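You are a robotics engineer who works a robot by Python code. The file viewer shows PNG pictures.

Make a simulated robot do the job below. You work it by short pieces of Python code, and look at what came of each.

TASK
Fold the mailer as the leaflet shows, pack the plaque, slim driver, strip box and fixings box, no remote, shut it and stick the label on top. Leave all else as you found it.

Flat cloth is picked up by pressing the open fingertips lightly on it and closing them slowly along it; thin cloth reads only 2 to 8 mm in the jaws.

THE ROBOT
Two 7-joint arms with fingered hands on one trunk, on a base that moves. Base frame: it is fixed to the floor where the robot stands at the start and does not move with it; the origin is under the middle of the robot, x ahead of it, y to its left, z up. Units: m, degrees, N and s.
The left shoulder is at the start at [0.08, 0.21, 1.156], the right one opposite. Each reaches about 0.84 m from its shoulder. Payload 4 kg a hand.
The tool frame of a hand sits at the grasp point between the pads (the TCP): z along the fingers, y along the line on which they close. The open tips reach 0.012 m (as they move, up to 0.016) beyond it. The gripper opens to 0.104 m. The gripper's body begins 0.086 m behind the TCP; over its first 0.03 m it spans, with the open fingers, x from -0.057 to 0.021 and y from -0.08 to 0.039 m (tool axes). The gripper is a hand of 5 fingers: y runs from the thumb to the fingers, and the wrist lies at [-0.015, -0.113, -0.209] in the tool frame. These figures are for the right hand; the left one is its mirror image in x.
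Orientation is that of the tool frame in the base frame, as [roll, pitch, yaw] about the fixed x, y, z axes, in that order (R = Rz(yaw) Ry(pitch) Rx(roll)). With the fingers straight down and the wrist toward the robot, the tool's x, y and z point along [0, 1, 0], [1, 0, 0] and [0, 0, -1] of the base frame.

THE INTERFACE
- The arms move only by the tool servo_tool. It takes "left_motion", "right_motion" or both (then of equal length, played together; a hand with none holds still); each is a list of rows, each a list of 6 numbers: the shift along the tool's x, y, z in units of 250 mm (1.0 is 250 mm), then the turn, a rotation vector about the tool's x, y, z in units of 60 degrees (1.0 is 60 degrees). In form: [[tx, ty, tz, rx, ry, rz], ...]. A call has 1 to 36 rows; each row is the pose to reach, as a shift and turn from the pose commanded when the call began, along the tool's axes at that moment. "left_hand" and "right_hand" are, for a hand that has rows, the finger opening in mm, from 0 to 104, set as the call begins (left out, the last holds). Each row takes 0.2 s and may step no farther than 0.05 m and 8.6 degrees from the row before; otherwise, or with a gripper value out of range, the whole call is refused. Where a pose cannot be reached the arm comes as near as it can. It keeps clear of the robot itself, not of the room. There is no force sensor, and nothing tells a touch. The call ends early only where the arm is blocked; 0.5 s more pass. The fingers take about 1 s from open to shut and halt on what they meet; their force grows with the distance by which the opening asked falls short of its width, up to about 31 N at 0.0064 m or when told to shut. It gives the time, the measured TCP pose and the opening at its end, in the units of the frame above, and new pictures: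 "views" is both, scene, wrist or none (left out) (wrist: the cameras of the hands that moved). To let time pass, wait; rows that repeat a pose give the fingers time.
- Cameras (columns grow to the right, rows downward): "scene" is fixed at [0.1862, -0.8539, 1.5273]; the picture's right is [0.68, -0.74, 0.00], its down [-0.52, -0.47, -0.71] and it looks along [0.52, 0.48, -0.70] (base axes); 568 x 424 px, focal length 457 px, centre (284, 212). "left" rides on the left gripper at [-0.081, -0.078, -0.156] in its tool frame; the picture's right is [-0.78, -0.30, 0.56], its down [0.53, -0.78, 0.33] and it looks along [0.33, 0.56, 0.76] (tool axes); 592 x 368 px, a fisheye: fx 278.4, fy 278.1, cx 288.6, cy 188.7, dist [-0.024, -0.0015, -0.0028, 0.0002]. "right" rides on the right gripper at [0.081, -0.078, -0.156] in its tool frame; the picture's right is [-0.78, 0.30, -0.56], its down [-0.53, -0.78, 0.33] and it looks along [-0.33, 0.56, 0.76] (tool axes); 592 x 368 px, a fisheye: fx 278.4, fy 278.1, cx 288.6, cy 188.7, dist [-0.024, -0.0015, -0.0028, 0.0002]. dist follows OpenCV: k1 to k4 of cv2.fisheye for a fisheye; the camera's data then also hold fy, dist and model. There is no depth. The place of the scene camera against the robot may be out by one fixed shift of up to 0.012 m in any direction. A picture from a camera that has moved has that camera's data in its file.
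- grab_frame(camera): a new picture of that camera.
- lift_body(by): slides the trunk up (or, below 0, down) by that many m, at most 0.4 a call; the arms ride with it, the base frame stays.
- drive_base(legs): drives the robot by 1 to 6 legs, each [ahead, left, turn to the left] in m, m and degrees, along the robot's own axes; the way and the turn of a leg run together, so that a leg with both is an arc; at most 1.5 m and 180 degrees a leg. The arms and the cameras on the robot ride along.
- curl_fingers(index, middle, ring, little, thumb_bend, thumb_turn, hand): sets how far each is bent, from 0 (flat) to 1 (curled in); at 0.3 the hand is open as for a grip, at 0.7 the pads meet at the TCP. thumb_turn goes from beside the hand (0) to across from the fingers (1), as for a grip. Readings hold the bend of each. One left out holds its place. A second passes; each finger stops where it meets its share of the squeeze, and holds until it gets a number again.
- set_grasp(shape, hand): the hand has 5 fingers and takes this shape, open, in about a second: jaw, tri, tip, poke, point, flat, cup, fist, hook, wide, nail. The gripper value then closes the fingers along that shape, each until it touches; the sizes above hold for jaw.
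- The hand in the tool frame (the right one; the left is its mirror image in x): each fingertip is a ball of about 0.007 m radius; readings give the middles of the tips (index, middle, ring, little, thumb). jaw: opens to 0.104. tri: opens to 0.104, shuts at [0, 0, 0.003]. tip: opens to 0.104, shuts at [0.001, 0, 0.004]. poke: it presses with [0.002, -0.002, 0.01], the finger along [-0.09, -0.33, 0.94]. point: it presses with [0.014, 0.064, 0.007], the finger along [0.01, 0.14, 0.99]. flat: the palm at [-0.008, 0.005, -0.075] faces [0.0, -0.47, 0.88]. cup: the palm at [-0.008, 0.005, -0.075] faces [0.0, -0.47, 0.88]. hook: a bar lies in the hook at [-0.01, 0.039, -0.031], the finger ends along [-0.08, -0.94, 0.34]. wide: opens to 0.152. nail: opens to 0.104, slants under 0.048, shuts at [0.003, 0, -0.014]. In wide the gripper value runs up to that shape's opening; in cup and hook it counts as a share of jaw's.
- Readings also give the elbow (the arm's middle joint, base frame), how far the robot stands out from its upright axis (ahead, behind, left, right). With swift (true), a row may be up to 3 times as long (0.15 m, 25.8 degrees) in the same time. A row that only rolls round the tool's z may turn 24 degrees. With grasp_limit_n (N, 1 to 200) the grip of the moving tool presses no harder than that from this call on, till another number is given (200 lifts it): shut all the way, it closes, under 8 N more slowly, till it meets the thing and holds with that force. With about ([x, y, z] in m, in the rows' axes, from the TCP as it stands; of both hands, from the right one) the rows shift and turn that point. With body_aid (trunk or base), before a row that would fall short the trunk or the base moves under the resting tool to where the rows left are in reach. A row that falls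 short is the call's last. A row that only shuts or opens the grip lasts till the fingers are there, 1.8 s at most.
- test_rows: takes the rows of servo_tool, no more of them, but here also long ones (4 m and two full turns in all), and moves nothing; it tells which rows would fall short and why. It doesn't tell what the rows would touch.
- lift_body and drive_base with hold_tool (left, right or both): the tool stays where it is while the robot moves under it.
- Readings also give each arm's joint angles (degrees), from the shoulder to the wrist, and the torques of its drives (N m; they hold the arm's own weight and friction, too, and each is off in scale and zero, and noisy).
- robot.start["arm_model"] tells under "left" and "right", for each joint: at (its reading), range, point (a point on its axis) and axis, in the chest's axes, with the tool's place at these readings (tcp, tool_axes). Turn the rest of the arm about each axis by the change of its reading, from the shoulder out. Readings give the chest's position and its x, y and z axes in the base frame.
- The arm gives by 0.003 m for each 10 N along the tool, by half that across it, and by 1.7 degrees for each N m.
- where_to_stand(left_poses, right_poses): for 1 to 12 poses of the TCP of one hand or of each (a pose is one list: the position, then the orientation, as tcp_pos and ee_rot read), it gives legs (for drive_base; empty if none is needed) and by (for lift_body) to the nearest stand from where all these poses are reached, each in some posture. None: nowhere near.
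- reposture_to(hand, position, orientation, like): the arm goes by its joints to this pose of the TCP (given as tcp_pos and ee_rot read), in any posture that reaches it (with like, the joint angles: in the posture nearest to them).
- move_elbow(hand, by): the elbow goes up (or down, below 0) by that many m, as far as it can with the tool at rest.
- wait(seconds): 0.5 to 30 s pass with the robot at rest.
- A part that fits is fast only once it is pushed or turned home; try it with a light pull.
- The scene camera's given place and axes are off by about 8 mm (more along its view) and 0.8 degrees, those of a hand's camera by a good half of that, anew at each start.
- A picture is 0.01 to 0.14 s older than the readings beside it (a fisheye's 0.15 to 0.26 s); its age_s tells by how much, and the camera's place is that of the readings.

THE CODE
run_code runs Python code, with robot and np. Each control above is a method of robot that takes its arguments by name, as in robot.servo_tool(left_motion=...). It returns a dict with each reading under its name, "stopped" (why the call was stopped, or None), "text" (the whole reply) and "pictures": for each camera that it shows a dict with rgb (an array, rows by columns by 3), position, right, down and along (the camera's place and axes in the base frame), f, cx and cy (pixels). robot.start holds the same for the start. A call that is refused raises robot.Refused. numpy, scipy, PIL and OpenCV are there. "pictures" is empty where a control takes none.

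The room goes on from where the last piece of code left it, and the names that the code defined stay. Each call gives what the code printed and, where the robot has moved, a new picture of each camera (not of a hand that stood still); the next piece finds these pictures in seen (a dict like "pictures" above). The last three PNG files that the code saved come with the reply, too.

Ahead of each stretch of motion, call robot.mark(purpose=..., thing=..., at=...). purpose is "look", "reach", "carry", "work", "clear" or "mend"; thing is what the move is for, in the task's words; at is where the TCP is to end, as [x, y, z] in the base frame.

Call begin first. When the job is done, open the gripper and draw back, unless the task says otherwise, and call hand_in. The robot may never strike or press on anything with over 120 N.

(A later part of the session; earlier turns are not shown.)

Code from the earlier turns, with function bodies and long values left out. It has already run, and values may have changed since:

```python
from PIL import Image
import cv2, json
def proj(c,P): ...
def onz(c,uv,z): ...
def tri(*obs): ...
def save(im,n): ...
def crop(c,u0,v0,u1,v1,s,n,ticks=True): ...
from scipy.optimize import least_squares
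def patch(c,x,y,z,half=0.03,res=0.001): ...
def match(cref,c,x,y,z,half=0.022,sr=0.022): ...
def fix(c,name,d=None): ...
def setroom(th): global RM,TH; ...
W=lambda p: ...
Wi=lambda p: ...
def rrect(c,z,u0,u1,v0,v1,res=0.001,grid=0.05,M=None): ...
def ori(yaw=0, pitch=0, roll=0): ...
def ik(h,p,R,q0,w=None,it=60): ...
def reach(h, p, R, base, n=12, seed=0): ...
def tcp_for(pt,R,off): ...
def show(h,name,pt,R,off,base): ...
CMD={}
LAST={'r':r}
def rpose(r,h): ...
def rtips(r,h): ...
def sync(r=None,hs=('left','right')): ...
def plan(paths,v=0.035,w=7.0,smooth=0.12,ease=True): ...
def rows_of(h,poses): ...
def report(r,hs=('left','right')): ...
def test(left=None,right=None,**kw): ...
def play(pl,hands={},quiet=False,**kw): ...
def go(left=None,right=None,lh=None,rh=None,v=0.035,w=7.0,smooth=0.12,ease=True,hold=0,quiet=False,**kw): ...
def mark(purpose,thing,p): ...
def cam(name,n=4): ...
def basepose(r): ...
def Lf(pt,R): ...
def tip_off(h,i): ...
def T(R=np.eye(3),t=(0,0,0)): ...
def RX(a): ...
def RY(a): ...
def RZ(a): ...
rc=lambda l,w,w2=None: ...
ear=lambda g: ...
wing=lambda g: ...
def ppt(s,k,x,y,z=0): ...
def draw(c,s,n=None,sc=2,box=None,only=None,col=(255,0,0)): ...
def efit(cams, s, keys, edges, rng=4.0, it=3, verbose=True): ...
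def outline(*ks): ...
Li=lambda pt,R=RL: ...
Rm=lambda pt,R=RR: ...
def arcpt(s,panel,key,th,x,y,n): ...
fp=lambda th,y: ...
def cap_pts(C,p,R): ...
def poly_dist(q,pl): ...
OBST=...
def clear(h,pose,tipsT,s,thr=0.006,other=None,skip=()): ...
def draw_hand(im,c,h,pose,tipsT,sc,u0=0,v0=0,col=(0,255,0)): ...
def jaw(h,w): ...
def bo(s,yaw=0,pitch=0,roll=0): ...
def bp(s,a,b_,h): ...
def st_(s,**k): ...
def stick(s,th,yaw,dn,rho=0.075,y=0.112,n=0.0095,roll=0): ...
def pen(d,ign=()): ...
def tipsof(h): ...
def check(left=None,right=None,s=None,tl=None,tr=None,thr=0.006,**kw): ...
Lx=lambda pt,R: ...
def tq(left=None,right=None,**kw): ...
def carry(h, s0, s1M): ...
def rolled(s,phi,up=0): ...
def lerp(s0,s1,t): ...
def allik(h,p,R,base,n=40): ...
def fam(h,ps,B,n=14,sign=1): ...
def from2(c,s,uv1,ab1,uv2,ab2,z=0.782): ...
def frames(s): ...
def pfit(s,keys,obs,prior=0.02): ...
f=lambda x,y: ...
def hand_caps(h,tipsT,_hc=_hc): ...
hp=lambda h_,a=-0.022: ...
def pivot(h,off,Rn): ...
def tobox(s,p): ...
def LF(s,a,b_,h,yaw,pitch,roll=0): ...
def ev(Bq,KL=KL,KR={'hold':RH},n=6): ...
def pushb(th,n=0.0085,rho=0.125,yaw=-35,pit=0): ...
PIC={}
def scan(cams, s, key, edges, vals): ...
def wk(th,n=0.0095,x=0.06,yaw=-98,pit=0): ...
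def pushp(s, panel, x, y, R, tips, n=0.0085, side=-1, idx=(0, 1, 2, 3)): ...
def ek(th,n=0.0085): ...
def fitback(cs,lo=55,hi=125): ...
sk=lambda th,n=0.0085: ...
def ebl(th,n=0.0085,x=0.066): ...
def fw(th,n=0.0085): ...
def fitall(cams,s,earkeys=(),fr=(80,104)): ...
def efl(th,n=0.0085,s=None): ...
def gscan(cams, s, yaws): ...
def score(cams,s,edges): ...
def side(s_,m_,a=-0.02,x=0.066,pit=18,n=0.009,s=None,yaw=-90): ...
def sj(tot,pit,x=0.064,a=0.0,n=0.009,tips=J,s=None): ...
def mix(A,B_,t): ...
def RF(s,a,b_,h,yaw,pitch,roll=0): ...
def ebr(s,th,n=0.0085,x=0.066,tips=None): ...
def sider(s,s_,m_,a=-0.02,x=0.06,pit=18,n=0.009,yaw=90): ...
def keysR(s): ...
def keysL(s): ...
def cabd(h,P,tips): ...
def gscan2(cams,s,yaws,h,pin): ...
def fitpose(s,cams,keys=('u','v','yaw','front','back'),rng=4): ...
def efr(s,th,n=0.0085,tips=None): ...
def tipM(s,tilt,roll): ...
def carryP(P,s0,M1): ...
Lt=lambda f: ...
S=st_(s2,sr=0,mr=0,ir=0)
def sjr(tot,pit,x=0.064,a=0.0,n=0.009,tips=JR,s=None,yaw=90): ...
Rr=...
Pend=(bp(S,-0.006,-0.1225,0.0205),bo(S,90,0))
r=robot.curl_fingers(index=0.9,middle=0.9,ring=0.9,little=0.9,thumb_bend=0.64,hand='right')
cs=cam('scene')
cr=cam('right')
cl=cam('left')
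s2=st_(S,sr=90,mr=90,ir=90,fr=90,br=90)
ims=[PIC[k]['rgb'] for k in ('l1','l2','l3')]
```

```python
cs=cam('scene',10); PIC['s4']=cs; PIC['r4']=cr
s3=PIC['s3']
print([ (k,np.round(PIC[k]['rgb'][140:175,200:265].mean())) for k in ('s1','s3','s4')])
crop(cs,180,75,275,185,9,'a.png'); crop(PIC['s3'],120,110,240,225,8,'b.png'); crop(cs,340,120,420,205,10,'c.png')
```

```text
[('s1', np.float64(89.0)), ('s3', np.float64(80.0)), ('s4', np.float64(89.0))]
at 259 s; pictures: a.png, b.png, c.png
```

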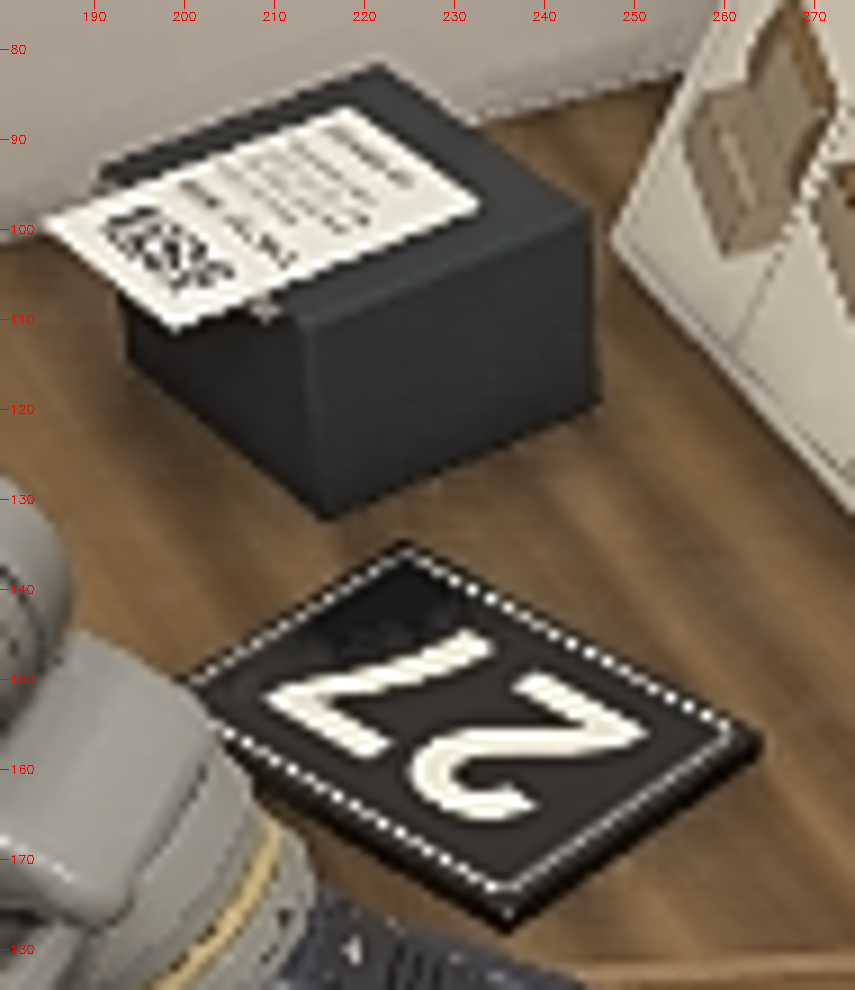

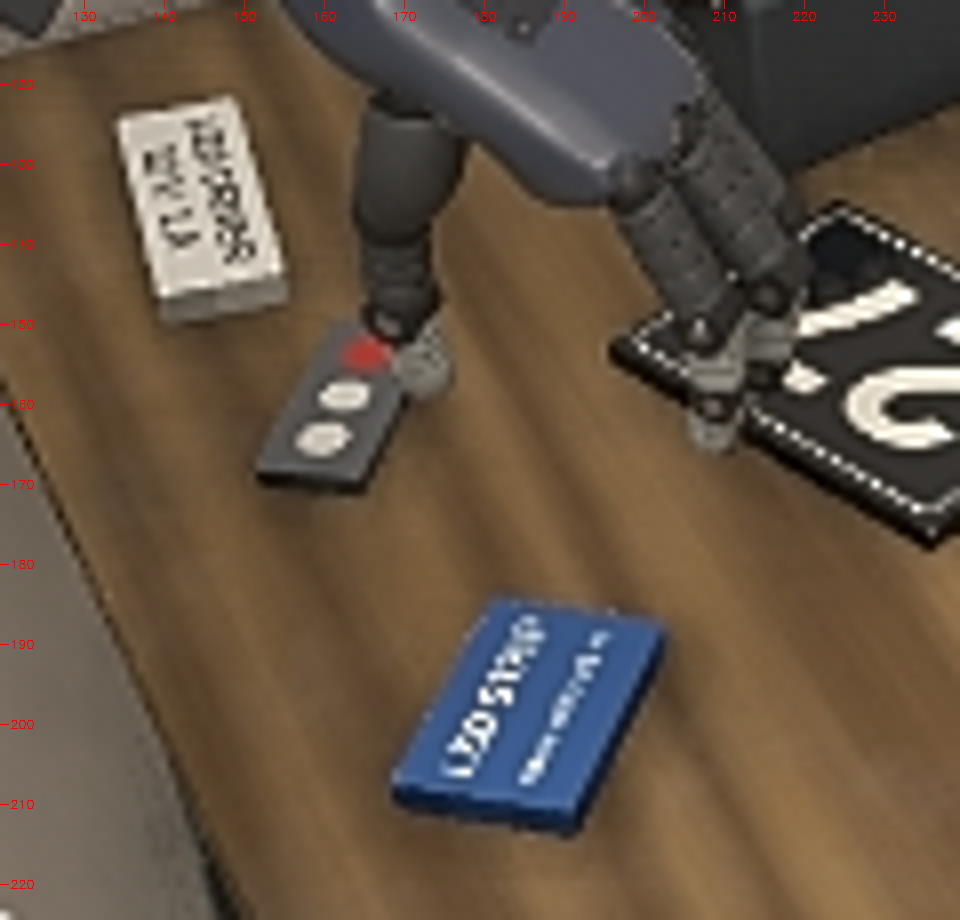

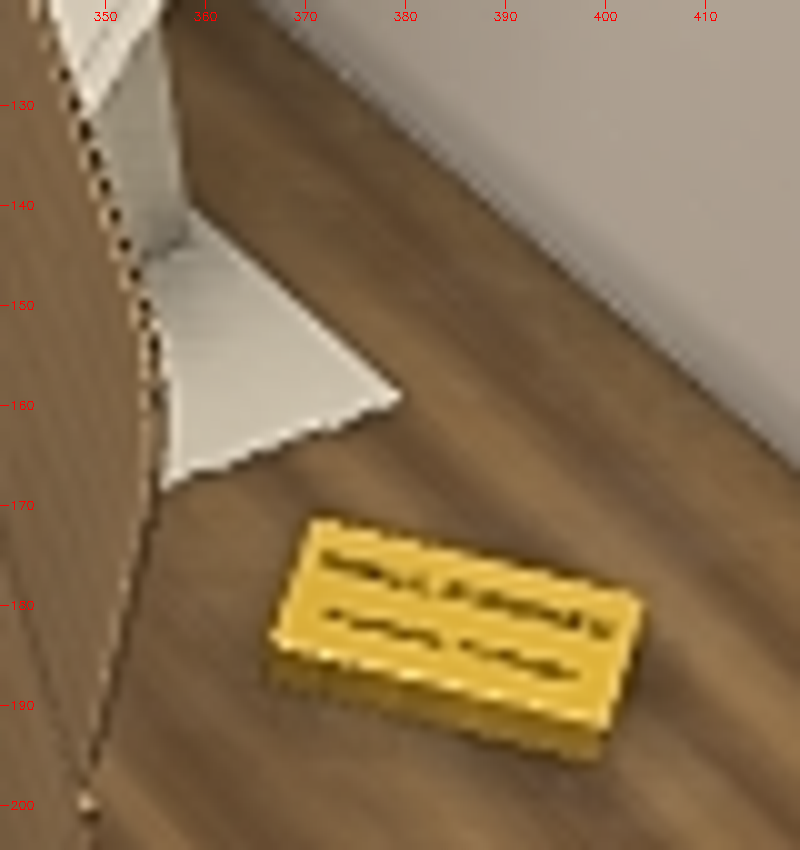

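```python
def cub_pts(q):
    u,v,yaw,L,Wd,H=[q[k] for k in ('u','v','yaw','L','W','H')]; z0=q.get('z',0.78); R=RZ(yaw)
    return np.array([[u,v,z0]+R@[sx*L/2,sy*Wd/2,h] for h in (0,H) for sx,sy in ((1,1),(-1,1),(-1,-1),(1,-1))])
def cub_edges(q,c,inner=True):
    P=cub_pts(q); C=Wi(c['position']); ctr=P.mean(0); vis=[]
    for i in range(4):
        m=(P[i]+P[(i+1)%4])/2; n=m-P[:4].mean(0); vis.append(n@(C-m)>0)
    E=[]
    for i in range(4):
        j=(i+1)%4
        if inner or not vis[i]: E.append((4+i,4+j))
        if vis[i]: E.append((i,j))
        if vis[i]!=vis[i-1]: E.append((i,4+i))
    return E
def cub_samples(q,c,E,m=None):
    P=cub_pts(q); A=[];D=[]
    for n,(i,j) in enumerate(E):
        k=m[n]; t=np.linspace(0,1,k+2)[1:-1,None]; A.append(P[i]+t*(P[j]-P[i])); D.append(np.tile((P[j]-P[i])/np.linalg.norm(P[j]-P[i]),(k,1)))
    return np.vstack(A),np.vstack(D)
def cfit(cams,q,keys=('u','v','yaw','L','W','H'),rng=2.5,it=4,inner=True,verbose=True):
    q=dict(q); sc=np.array([1.0 if k=='yaw' else 0.001 for k in keys]); G=[cv2.GaussianBlur(c['rgb'].astype(np.float32),(0,0),0.6) for c in cams]
    for _ in range(it):
        Tg=[]
        for c,g in zip(cams,G):
            E=cub_edges(q,c,inner); P=cub_pts(q); m=[max(1,int(np.linalg.norm(P[i]-P[j])/0.004)) for i,j in E]
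            A,D=cub_samples(q,c,E,m); uv=proj(c,W(A)); t=proj(c,W(A+0.001*D))-uv; t/=np.linalg.norm(t,axis=1)[:,None]+1e-9; n=np.c_[-t[:,1],t[:,0]]
            ds=np.arange(-rng,rng+.01,0.2); X=(uv[:,None,:]+ds[None,:,None]*n[:,None,:]).astype(np.float32)
            pr=cv2.remap(g,X[...,0],X[...,1],cv2.INTER_CUBIC); gr=np.linalg.norm(np.gradient(pr,axis=1),axis=2)*5
            j=gr.argmax(1); ok=(gr.max(1)>5)&(j>0)&(j<len(ds)-1)&(uv>rng).all(1)&(uv[:,0]<g.shape[1]-rng)&(uv[:,1]<g.shape[0]-rng)
            Tg.append((E,m,uv+ds[j][:,None]*n,n,ok))
        x0=np.array([q[k] for k in keys],float)
        def f(x):
            q2=dict(q); q2.update(zip(keys,x0+x*sc))
            return np.concatenate([((proj(c,W(cub_samples(q2,c,E,m)[0]))-t)*n).sum(1)[ok] for c,(E,m,t,n,ok) in zip(cams,Tg)]+[x*0.01])
        so=least_squares(f,np.zeros(len(keys)),loss='cauchy',f_scale=0.5); q.update(zip(keys,map(float,x0+so.x*sc))); rng=max(1.2,rng*0.7)
    if verbose: print({k:round(q[k],4) for k in q},'n',len(so.fun),'med',np.median(np.abs(so.fun)).round(2))
    return q
def cdraw(c,qs,n=None,sc=2,box=None):
    if box is None: box=(0,0,c['rgb'].shape[1],c['rgb'].shape[0])
    u0,v0,u1,v1=box; im=np.array(Image.fromarray(c['rgb'][v0:v1,u0:u1]).resize(((u1-u0)*sc,(v1-v0)*sc),Image.BICUBIC))
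    for q in qs:
        E=cub_edges(q,c); P=cub_pts(q); A,_=cub_samples(q,c,E,[max(2,int(np.linalg.norm(P[i]-P[j])/0.004)) for i,j in E]); A=np.r_[A,P[4:]]
        ok=((W(A)-c['position'])@c['along'])>0.0
        for uv in ((proj(c,W(A))-[u0,v0]+.5)*sc)[ok]:
            if np.abs(uv).max()<1e4: cv2.circle(im,(int(uv[0]*16),int(uv[1]*16)),16,(255,0,0),-1,cv2.LINE_AA,4)
    if n: save(im,n)
    return im
def from_corners(c,uvs,H):
    P=np.array([Wi(onz(c,uv,0.78+H)) for uv in uvs]); e1=(P[1]-P[0]+P[2]-P[3])/2; e2=(P[3]-P[0]+P[2]-P[1])/2
    if np.linalg.norm(e1)<np.linalg.norm(e2): e1,e2=e2,e1
    m=P.mean(0); return dict(u=float(m[0]),v=float(m[1]),yaw=float(np.degrees(np.arctan2(e1[1],e1[0]))),L=float(np.linalg.norm(e1)),W=float(np.linalg.norm(e2)),H=H)
cp=lambda u0,v0,s,pts:[(u0+x/s-.5,v0+y/s-.5) for x,y in pts]
IT={}
IT['plaque']=from_corners(cs,cp(180,75,9,[(404,540),(764,735),(508,915)])+cp(120,110,8,[(608,345)]),0.009)
IT['driver']=from_corners(s3,cp(120,110,8,[(115,116),(232,96),(286,275),(160,295)]),0.016)
IT['remote']=from_corners(s3,cp(120,110,8,[(335,322),(440,330),(367,482),(255,472)]),0.007)
IT['strip']=from_corners(s3,cp(120,110,8,[(492,597),(668,620),(578,808),(392,782)]),0.014)
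IT['fix']=from_corners(cs,cp(340,120,10,[(311,518),(648,595),(606,728),(268,645)]),0.018)
IT['disp']=from_corners(cs,cp(180,75,9,[(98,167),(378,63),(592,213),(312,322)]),0.08)
IT['label']=from_corners(cs,cp(180,75,9,[(40,220),(346,107),(482,207),(177,333)]),0.081)
for k,q in IT.items(): print(k,{a:round(b,4) for a,b in q.items()})
cdraw(PIC['l3'],IT.values(),'a.png'); cdraw(cs,IT.values(),'b.png',4,(120,70,420,230)); cdraw(PIC['l1'],IT.values(),'c.png')
```

```text
plaque {'u': 0.8014, 'v': 0.161, 'yaw': -68.191, 'L': 0.1492, 'W': 0.1088, 'H': 0.009}
driver {'u': 0.6257, 'v': 0.3464, 'yaw': -97.8565, 'L': 0.1125, 'W': 0.0411, 'H': 0.016}
remote {'u': 0.6384, 'v': 0.2233, 'yaw': -125.8257, 'L': 0.0804, 'W': 0.0364, 'H': 0.007}
strip {'u': 0.6401, 'v': 0.0512, 'yaw': -129.5443, 'L': 0.0834, 'W': 0.0561, 'H': 0.014}
fix {'u': 1.095, 'v': -0.1274, 'yaw': -48.3722, 'L': 0.0846, 'W': 0.0528, 'H': 0.018}
disp {'u': 0.8476, 'v': 0.3383, 'yaw': -78.0631, 'L': 0.1174, 'W': 0.1047, 'H': 0.08}
label {'u': 0.8184, 'v': 0.3337, 'yaw': 11.5139, 'L': 0.1129, 'W': 0.0787, 'H': 0.081}
at 259 s; pictures: a.png, b.png, c.png
```

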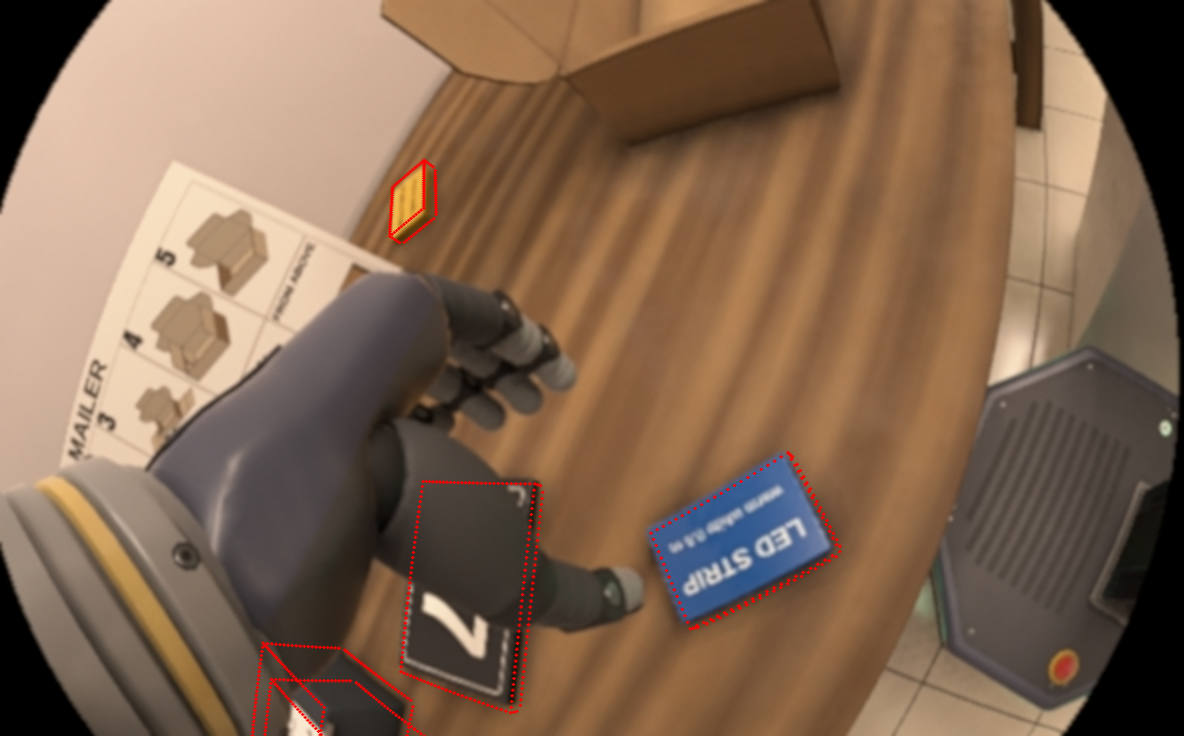

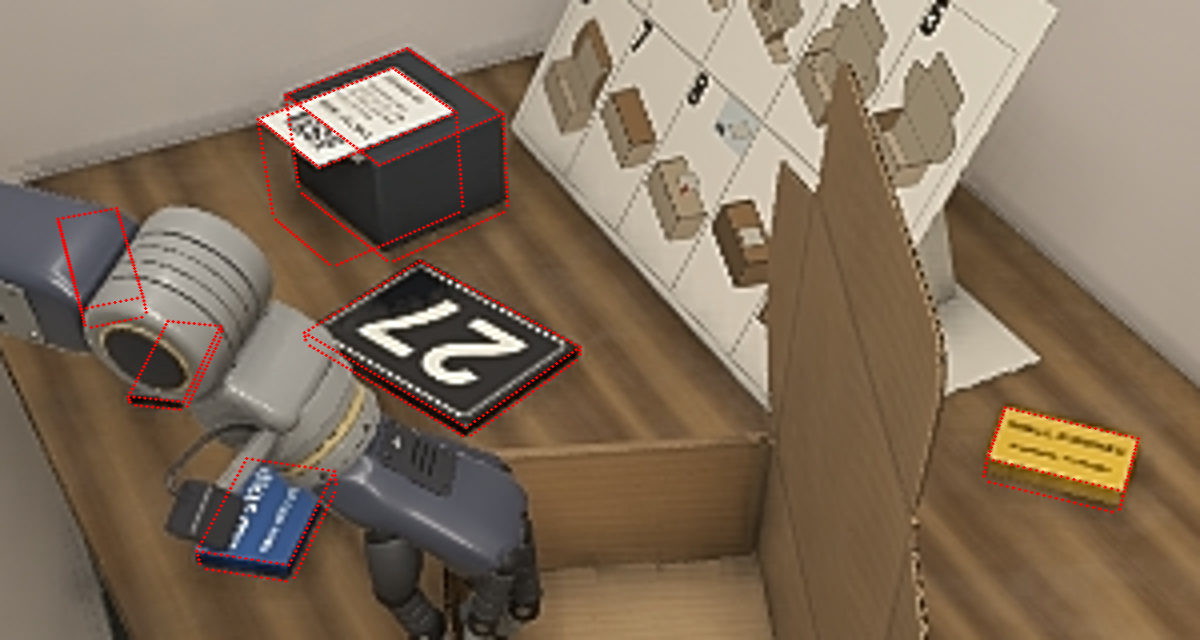

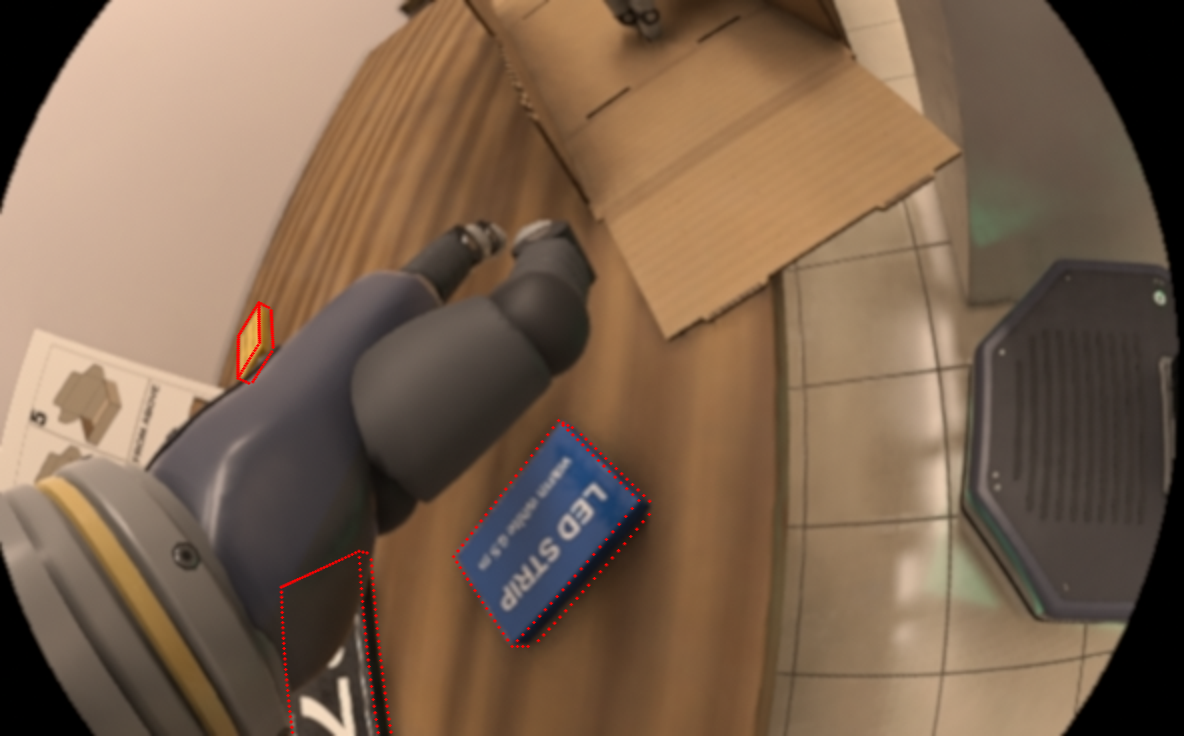

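```python
IT['strip']=cfit([PIC['l1'],PIC['l2'],PIC['l3'],s3,PIC['r4']],IT['strip'],rng=3,inner=False)
IT['fix']=cfit([cs,PIC['l3'],PIC['l1']],IT['fix'],rng=2)
IT['driver']=cfit([s3,PIC['s1']],IT['driver'],rng=2)
IT['remote']=cfit([s3,PIC['s1']],IT['remote'],rng=2,keys=('u','v','yaw','L','W'))
q=dict(IT['plaque']); q['H']=0.008
IT['plaque']=cfit([cs,PIC['s1'],PIC['l3']],q,rng=1.5,inner=False)
q=from_corners(cs,cp(180,75,9,[(98,167),(378,63),(592,213),(312,322)]),0.07); IT['disp']=cfit([cs],q,rng=1.5)
print(from_corners(cs,cp(180,75,9,[(40,220),(346,107),(482,207),(177,333)]),0.07))
cdraw(PIC['l3'],[IT['plaque'],IT['disp']],'a.png',5,(110,220,300,368)); cdraw(PIC['s1'],IT.values(),'b.png',4,(120,70,420,230)); cdraw(PIC['r4'],IT.values(),'c.png')
```

```text
{'u': 0.6438, 'v': 0.0523, 'yaw': -130.3816, 'L': 0.0849, 'W': 0.0566, 'H': 0.0096} n 208 med 0.37
{'u': 1.0994, 'v': -0.1233, 'yaw': -48.8023, 'L': 0.0849, 'W': 0.0529, 'H': 0.0122} n 288 med 0.26
{'u': 0.6263, 'v': 0.3519, 'yaw': -98.0716, 'L': 0.1109, 'W': 0.0421, 'H': 0.0122} n 151 med 0.16
{'u': 0.6379, 'v': 0.2257, 'yaw': -126.6583, 'L': 0.0825, 'W': 0.0354, 'H': 0.007} n 105 med 0.23
{'u': 0.801, 'v': 0.16, 'yaw': -68.3857, 'L': 0.145, 'W': 0.1044, 'H': 0.0053} n 273 med 0.17
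{'u': 0.8518, 'v': 0.3509, 'yaw': -79.25, 'L': 0.1198, 'W': 0.1079, 'H': 0.0716} n 194 med 0.18
{'u': 0.8243678215752492, 'v': 0.35135592918025293, 'yaw': 11.513883841508715, 'L': 0.1147583440253479, 'W': 0.07999400192319567, 'H': 0.07}
at 259 s; pictures: a.png, b.png, c.png
```

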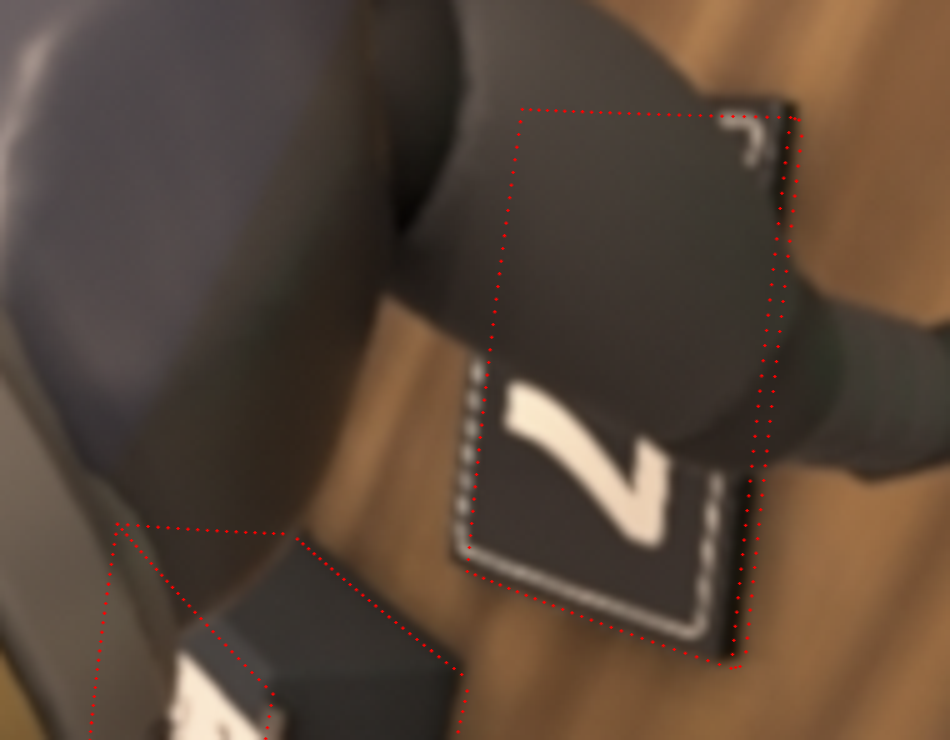

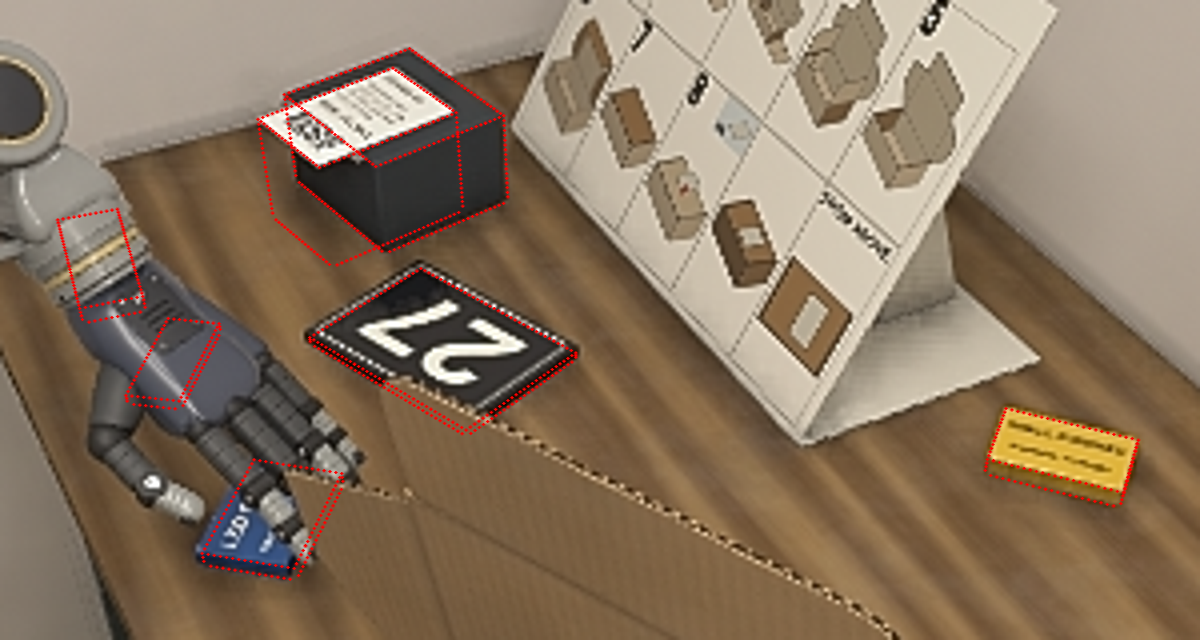

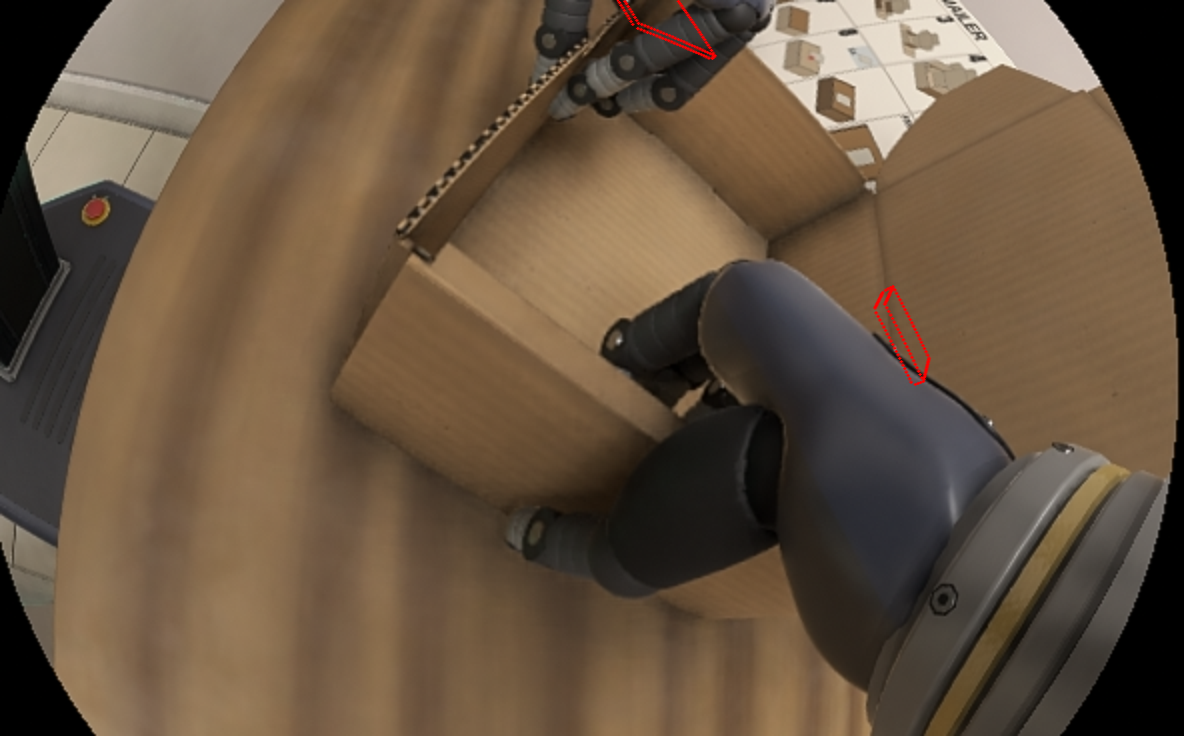

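```python
IT['plaque'].update(u=0.8025,v=0.161,L=0.150,W=0.110,H=0.007)
P1=(bp(S,-0.006,-0.127,0.024),bo(S,90,0)); P2=(bp(S,-0.008,-0.13,0.062),bo(S,90,0))
mark('clear','right side wall of the mailer',P2[0])
r=play({'right':[P1,P1,mix(P1,P2,0.3),mix(P1,P2,0.7),P2]},{'right':60},views='both')
cs=cam('scene'); cr=cam('right'); cl=cam('left')
s2=st_(S,sr=90,mr=90,ir=90,fr=90,br=90)
save(cv2.resize(cr['rgb'],None,fx=2,fy=2,interpolation=cv2.INTER_CUBIC),'b.png'); crop(cl,280,0,480,140,6,'c.png')
```

```text
t 261.0 stopped: None
  left tcp [ 0.6844 -0.1389  0.8285] err mm [ 0.8 -3.5 10.5] rot [-1.  -0.3  0. ] w 0.0 elb [0.39 0.17 1.02] q [-67.8, -12.5, 30.1, 99.1, -6.2, -51.1, 21.1] tq [-0.01, -2.26, -1.02, -1.02, 0.24, -1.1, -0.15]
  right tcp [ 0.6995 -0.3082  0.8445] err mm [-2.3 -1.6  0.5] rot [ 0.  -0.2 -0. ] w 0.0586 elb [ 0.38 -0.34  1.01] q [7.6, 11.1, -2.3, 82.5, 37.2, -88.7, -82.8] tq [0.41, 7.19, 0.04, 5.49, 0.83, 0.14, -0.01]
at 261 s; pictures: scene, right, b.png, c.png
```

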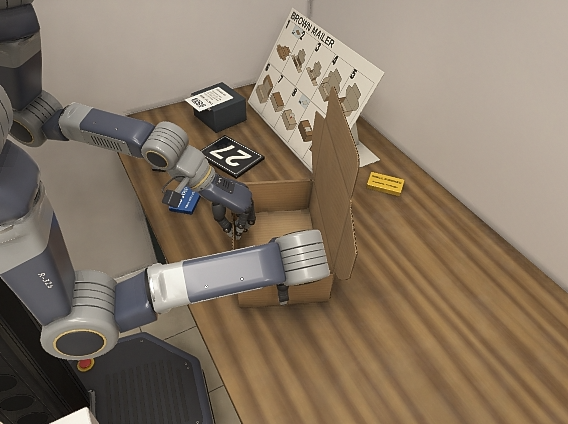

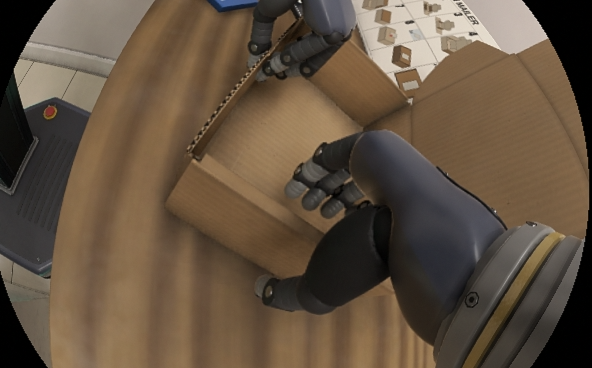

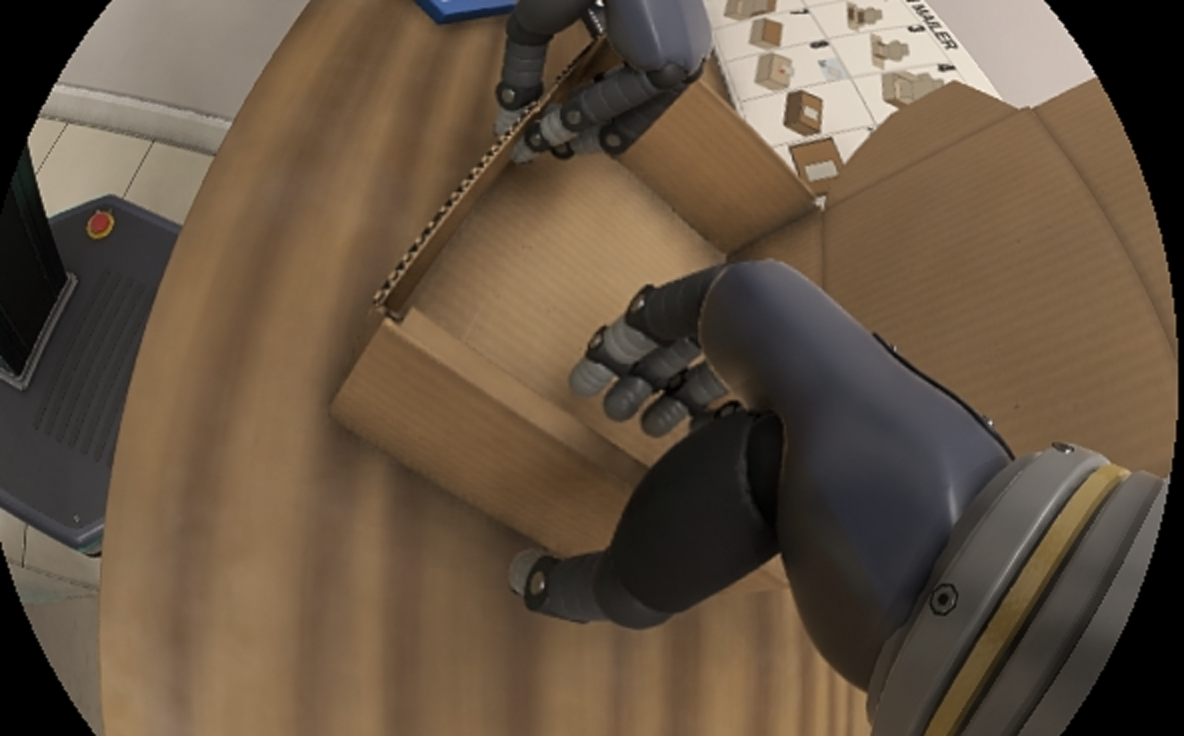

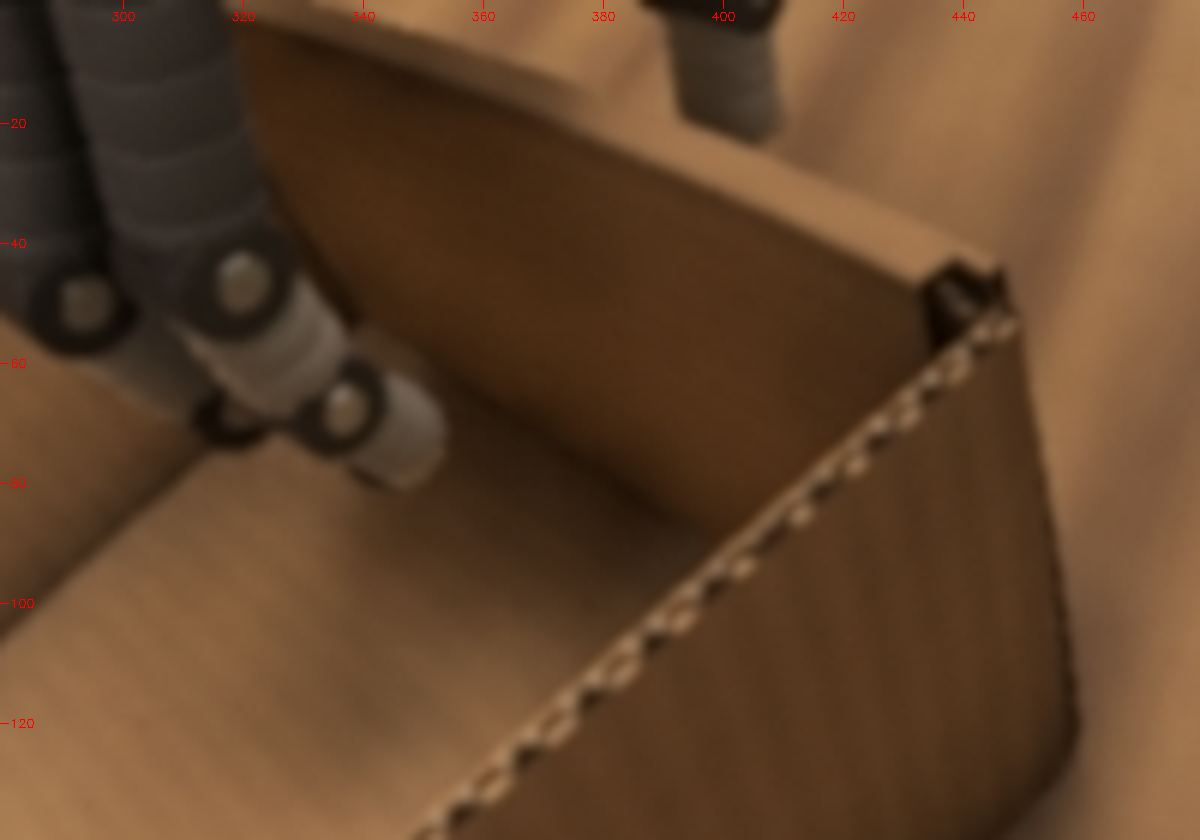

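```python
S=st_(S,sr=90,mr=90,ir=90,fr=90,br=90)
s1=PIC['s1']
BR_=Wi(onz(s1,(320.8,180.2),0.782)); BL_=Wi(onz(s1,(247.5,102.5),0.782)); BB_=Wi(onz(s1,(379.5,159),0.782))
TR_,e=tri((s1,(383.5,72.8)),(PIC['l3'],(87,80))); TR_=Wi(TR_); print(BR_,BL_,BB_,TR_,e)
ex=(BL_-BR_)/np.linalg.norm(BL_-BR_); ey=TR_-BR_; ey-=ex*(ey@ex); Ly=np.linalg.norm(ey); ey/=Ly
LEAF=(BR_,np.c_[ex,ey,np.cross(ex,ey)],np.linalg.norm(BL_-BR_),Ly); print(LEAF[2:])
IT['label']=dict(from_corners(cs,cp(180,75,9,[(40,220),(346,107),(482,207),(177,333)]),0.0716),z=0.850,H=0.002)
for k in ('strip','leaf','plaque'): OBST.pop(k,None)
OBST['lwall']=((-1,0.48,0),(1.3,0.6,2)); OBST['bwall']=((1.23,-1,0),(1.3,0.6,2))
_clear0=clear
def obb(P,q):
    L=(P-[q['u'],q['v'],q.get('z',0.78)+q['H']/2])@RZ(q['yaw']); return np.linalg.norm(np.maximum(np.abs(L)-[q['L']/2,q['W']/2,q['H']/2],0),axis=1)
def leafd(P):
    L=(P-LEAF[0])@LEAF[1]; return np.linalg.norm(L-np.clip(L,[0,0,0],[LEAF[2],LEAF[3],0]),axis=1)
def clear(h,pose,tipsT,s,thr=0.006,other=None,skip=()):
    out=_clear0(h,pose,tipsT,s,thr,other,skip); P,Rr,N=cap_pts(hand_caps(h,tipsT),*pose)
    for k,d in [(k,obb(P,q)-Rr) for k,q in IT.items()]+[('leaf',leafd(P)-Rr)]:
        for i in np.where(d<thr)[0]:
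            key=N[i]+'-'+k; out[key]=min(out.get(key,99),round(d[i]*1000))
    return out
Lact=(rpose(LAST['r'],'left')[0],CMD['left'][1])
q=IT['plaque']; Rpl=ori(q['yaw']+90)
La=[(Lact[0]+[0,0,0.004],Lact[1]),(Lact[0]+[0,0,0.068],Lact[1]),(np.array([0.735,0.03,0.905]),ori(-2)),(np.array([q['u'],q['v'],0.85])-Rpl@[0.005,0,0],Rpl)]
Ra=[mix(CMD['right'],(bp(S,-0.008,-0.135,0.112),bo(S,90,0)),0.2),(bp(S,-0.008,-0.135,0.112),bo(S,90,0)),(bp(S,0,-0.24,0.115),bo(S,82,0)),(bp(S,0.01,-0.31,0.07),bo(S,72,0))]
check(left=La,right=Ra,s=S,tl=jaw('left',50),tr=jaw('right',60),thr=0.012)
```

```text
[ 0.966  -0.0339  0.782 ] [0.9584 0.3836 0.782 ] [ 1.152  -0.0328  0.782 ] [ 1.1082 -0.0358  1.0413] [0.0024982785515699703, 0.0024982239590197364]
(np.float64(0.4176178753317644), np.float64(0.2956640928935572))
left 13 {}
right 13 {'t0-mr': (10, 3), 't1-mr': (10, 3), 't0-ir': (11, 3), 't1-ir': (11, 3)}
13 rows: every row is in reach
left fingertips at the last pose, as now bent (base frame): [[0.814, -0.121, 0.846], [0.812, -0.105, 0.849], [0.809, -0.087, 0.852], [0.81, -0.072, 0.863], [0.802, -0.118, 0.849]]
right fingertips at the last pose, as now bent (base frame): [[0.485, -0.642, 0.848], [0.493, -0.657, 0.849], [0.503, -0.671, 0.852], [0.513, -0.683, 0.864], [0.424, -0.686, 0.849]]
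at 261 s; pictures: scene
```

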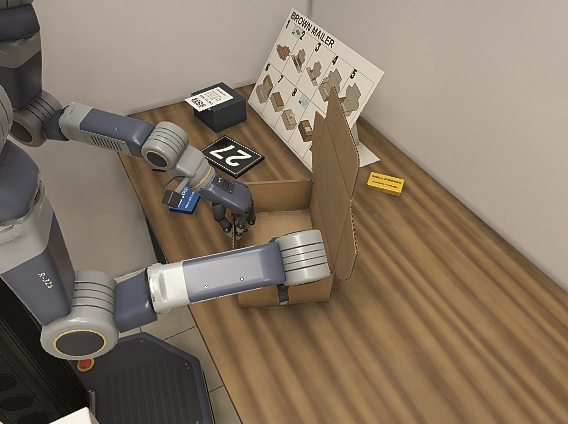

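```python
mark('reach','plaque',La[-1][0])
r=go(left=La,right=Ra,lh=104,v=[0.008,0.03,0.04,0.04],quiet=True)
r=robot.set_grasp(shape='wide',hand='left'); LAST['r']=r; report(r); print(np.array(tipsof('left')).round(4),r['left_bend'])
cs=cam('scene'); cr=cam('right'); cl=cam('left'); PIC['l5']=cl; PIC['s5']=cs
draw(cs,S,'a.png',2); draw(cr,S,'b.png',2); cdraw(cl,IT.values(),'c.png')
```

```text
t 265.9 stopped: None
  left tcp [0.8049 0.1552 0.8521] err mm [ 0.6 -1.1  2.1] rot [-0.1  0.1 -0.2] w 0.1508 elb [0.4  0.09 1.02] q [-44.0, -0.5, 62.3, 95.7, -8.6, -59.4, 15.2] tq [0.45, 1.38, -0.45, 4.33, -0.28, 0.75, -0.03]
  right tcp [ 0.6492 -0.4795  0.8531] err mm [-2.4  0.9  1.1] rot [-0.1 -0.4 -0. ] w 0.0588 elb [ 0.39 -0.35  1.02] q [27.5, 13.2, 10.9, 82.0, 34.9, -98.7, -94.0] tq [0.45, 7.11, -0.32, 5.25, 0.8, -0.05, 0.02]
[[-0.006   0.082  -0.0134]
 [ 0.0112  0.0815 -0.0122]
 [ 0.0289  0.0816 -0.0142]
 [ 0.0433  0.07   -0.0311]
 [-0.0004 -0.0826 -0.0148]] [0.15, 0.17, 0.14, 0.09, 0.0, 1.0]
at 266 s; pictures: scene, right, left, a.png, b.png, c.png
```

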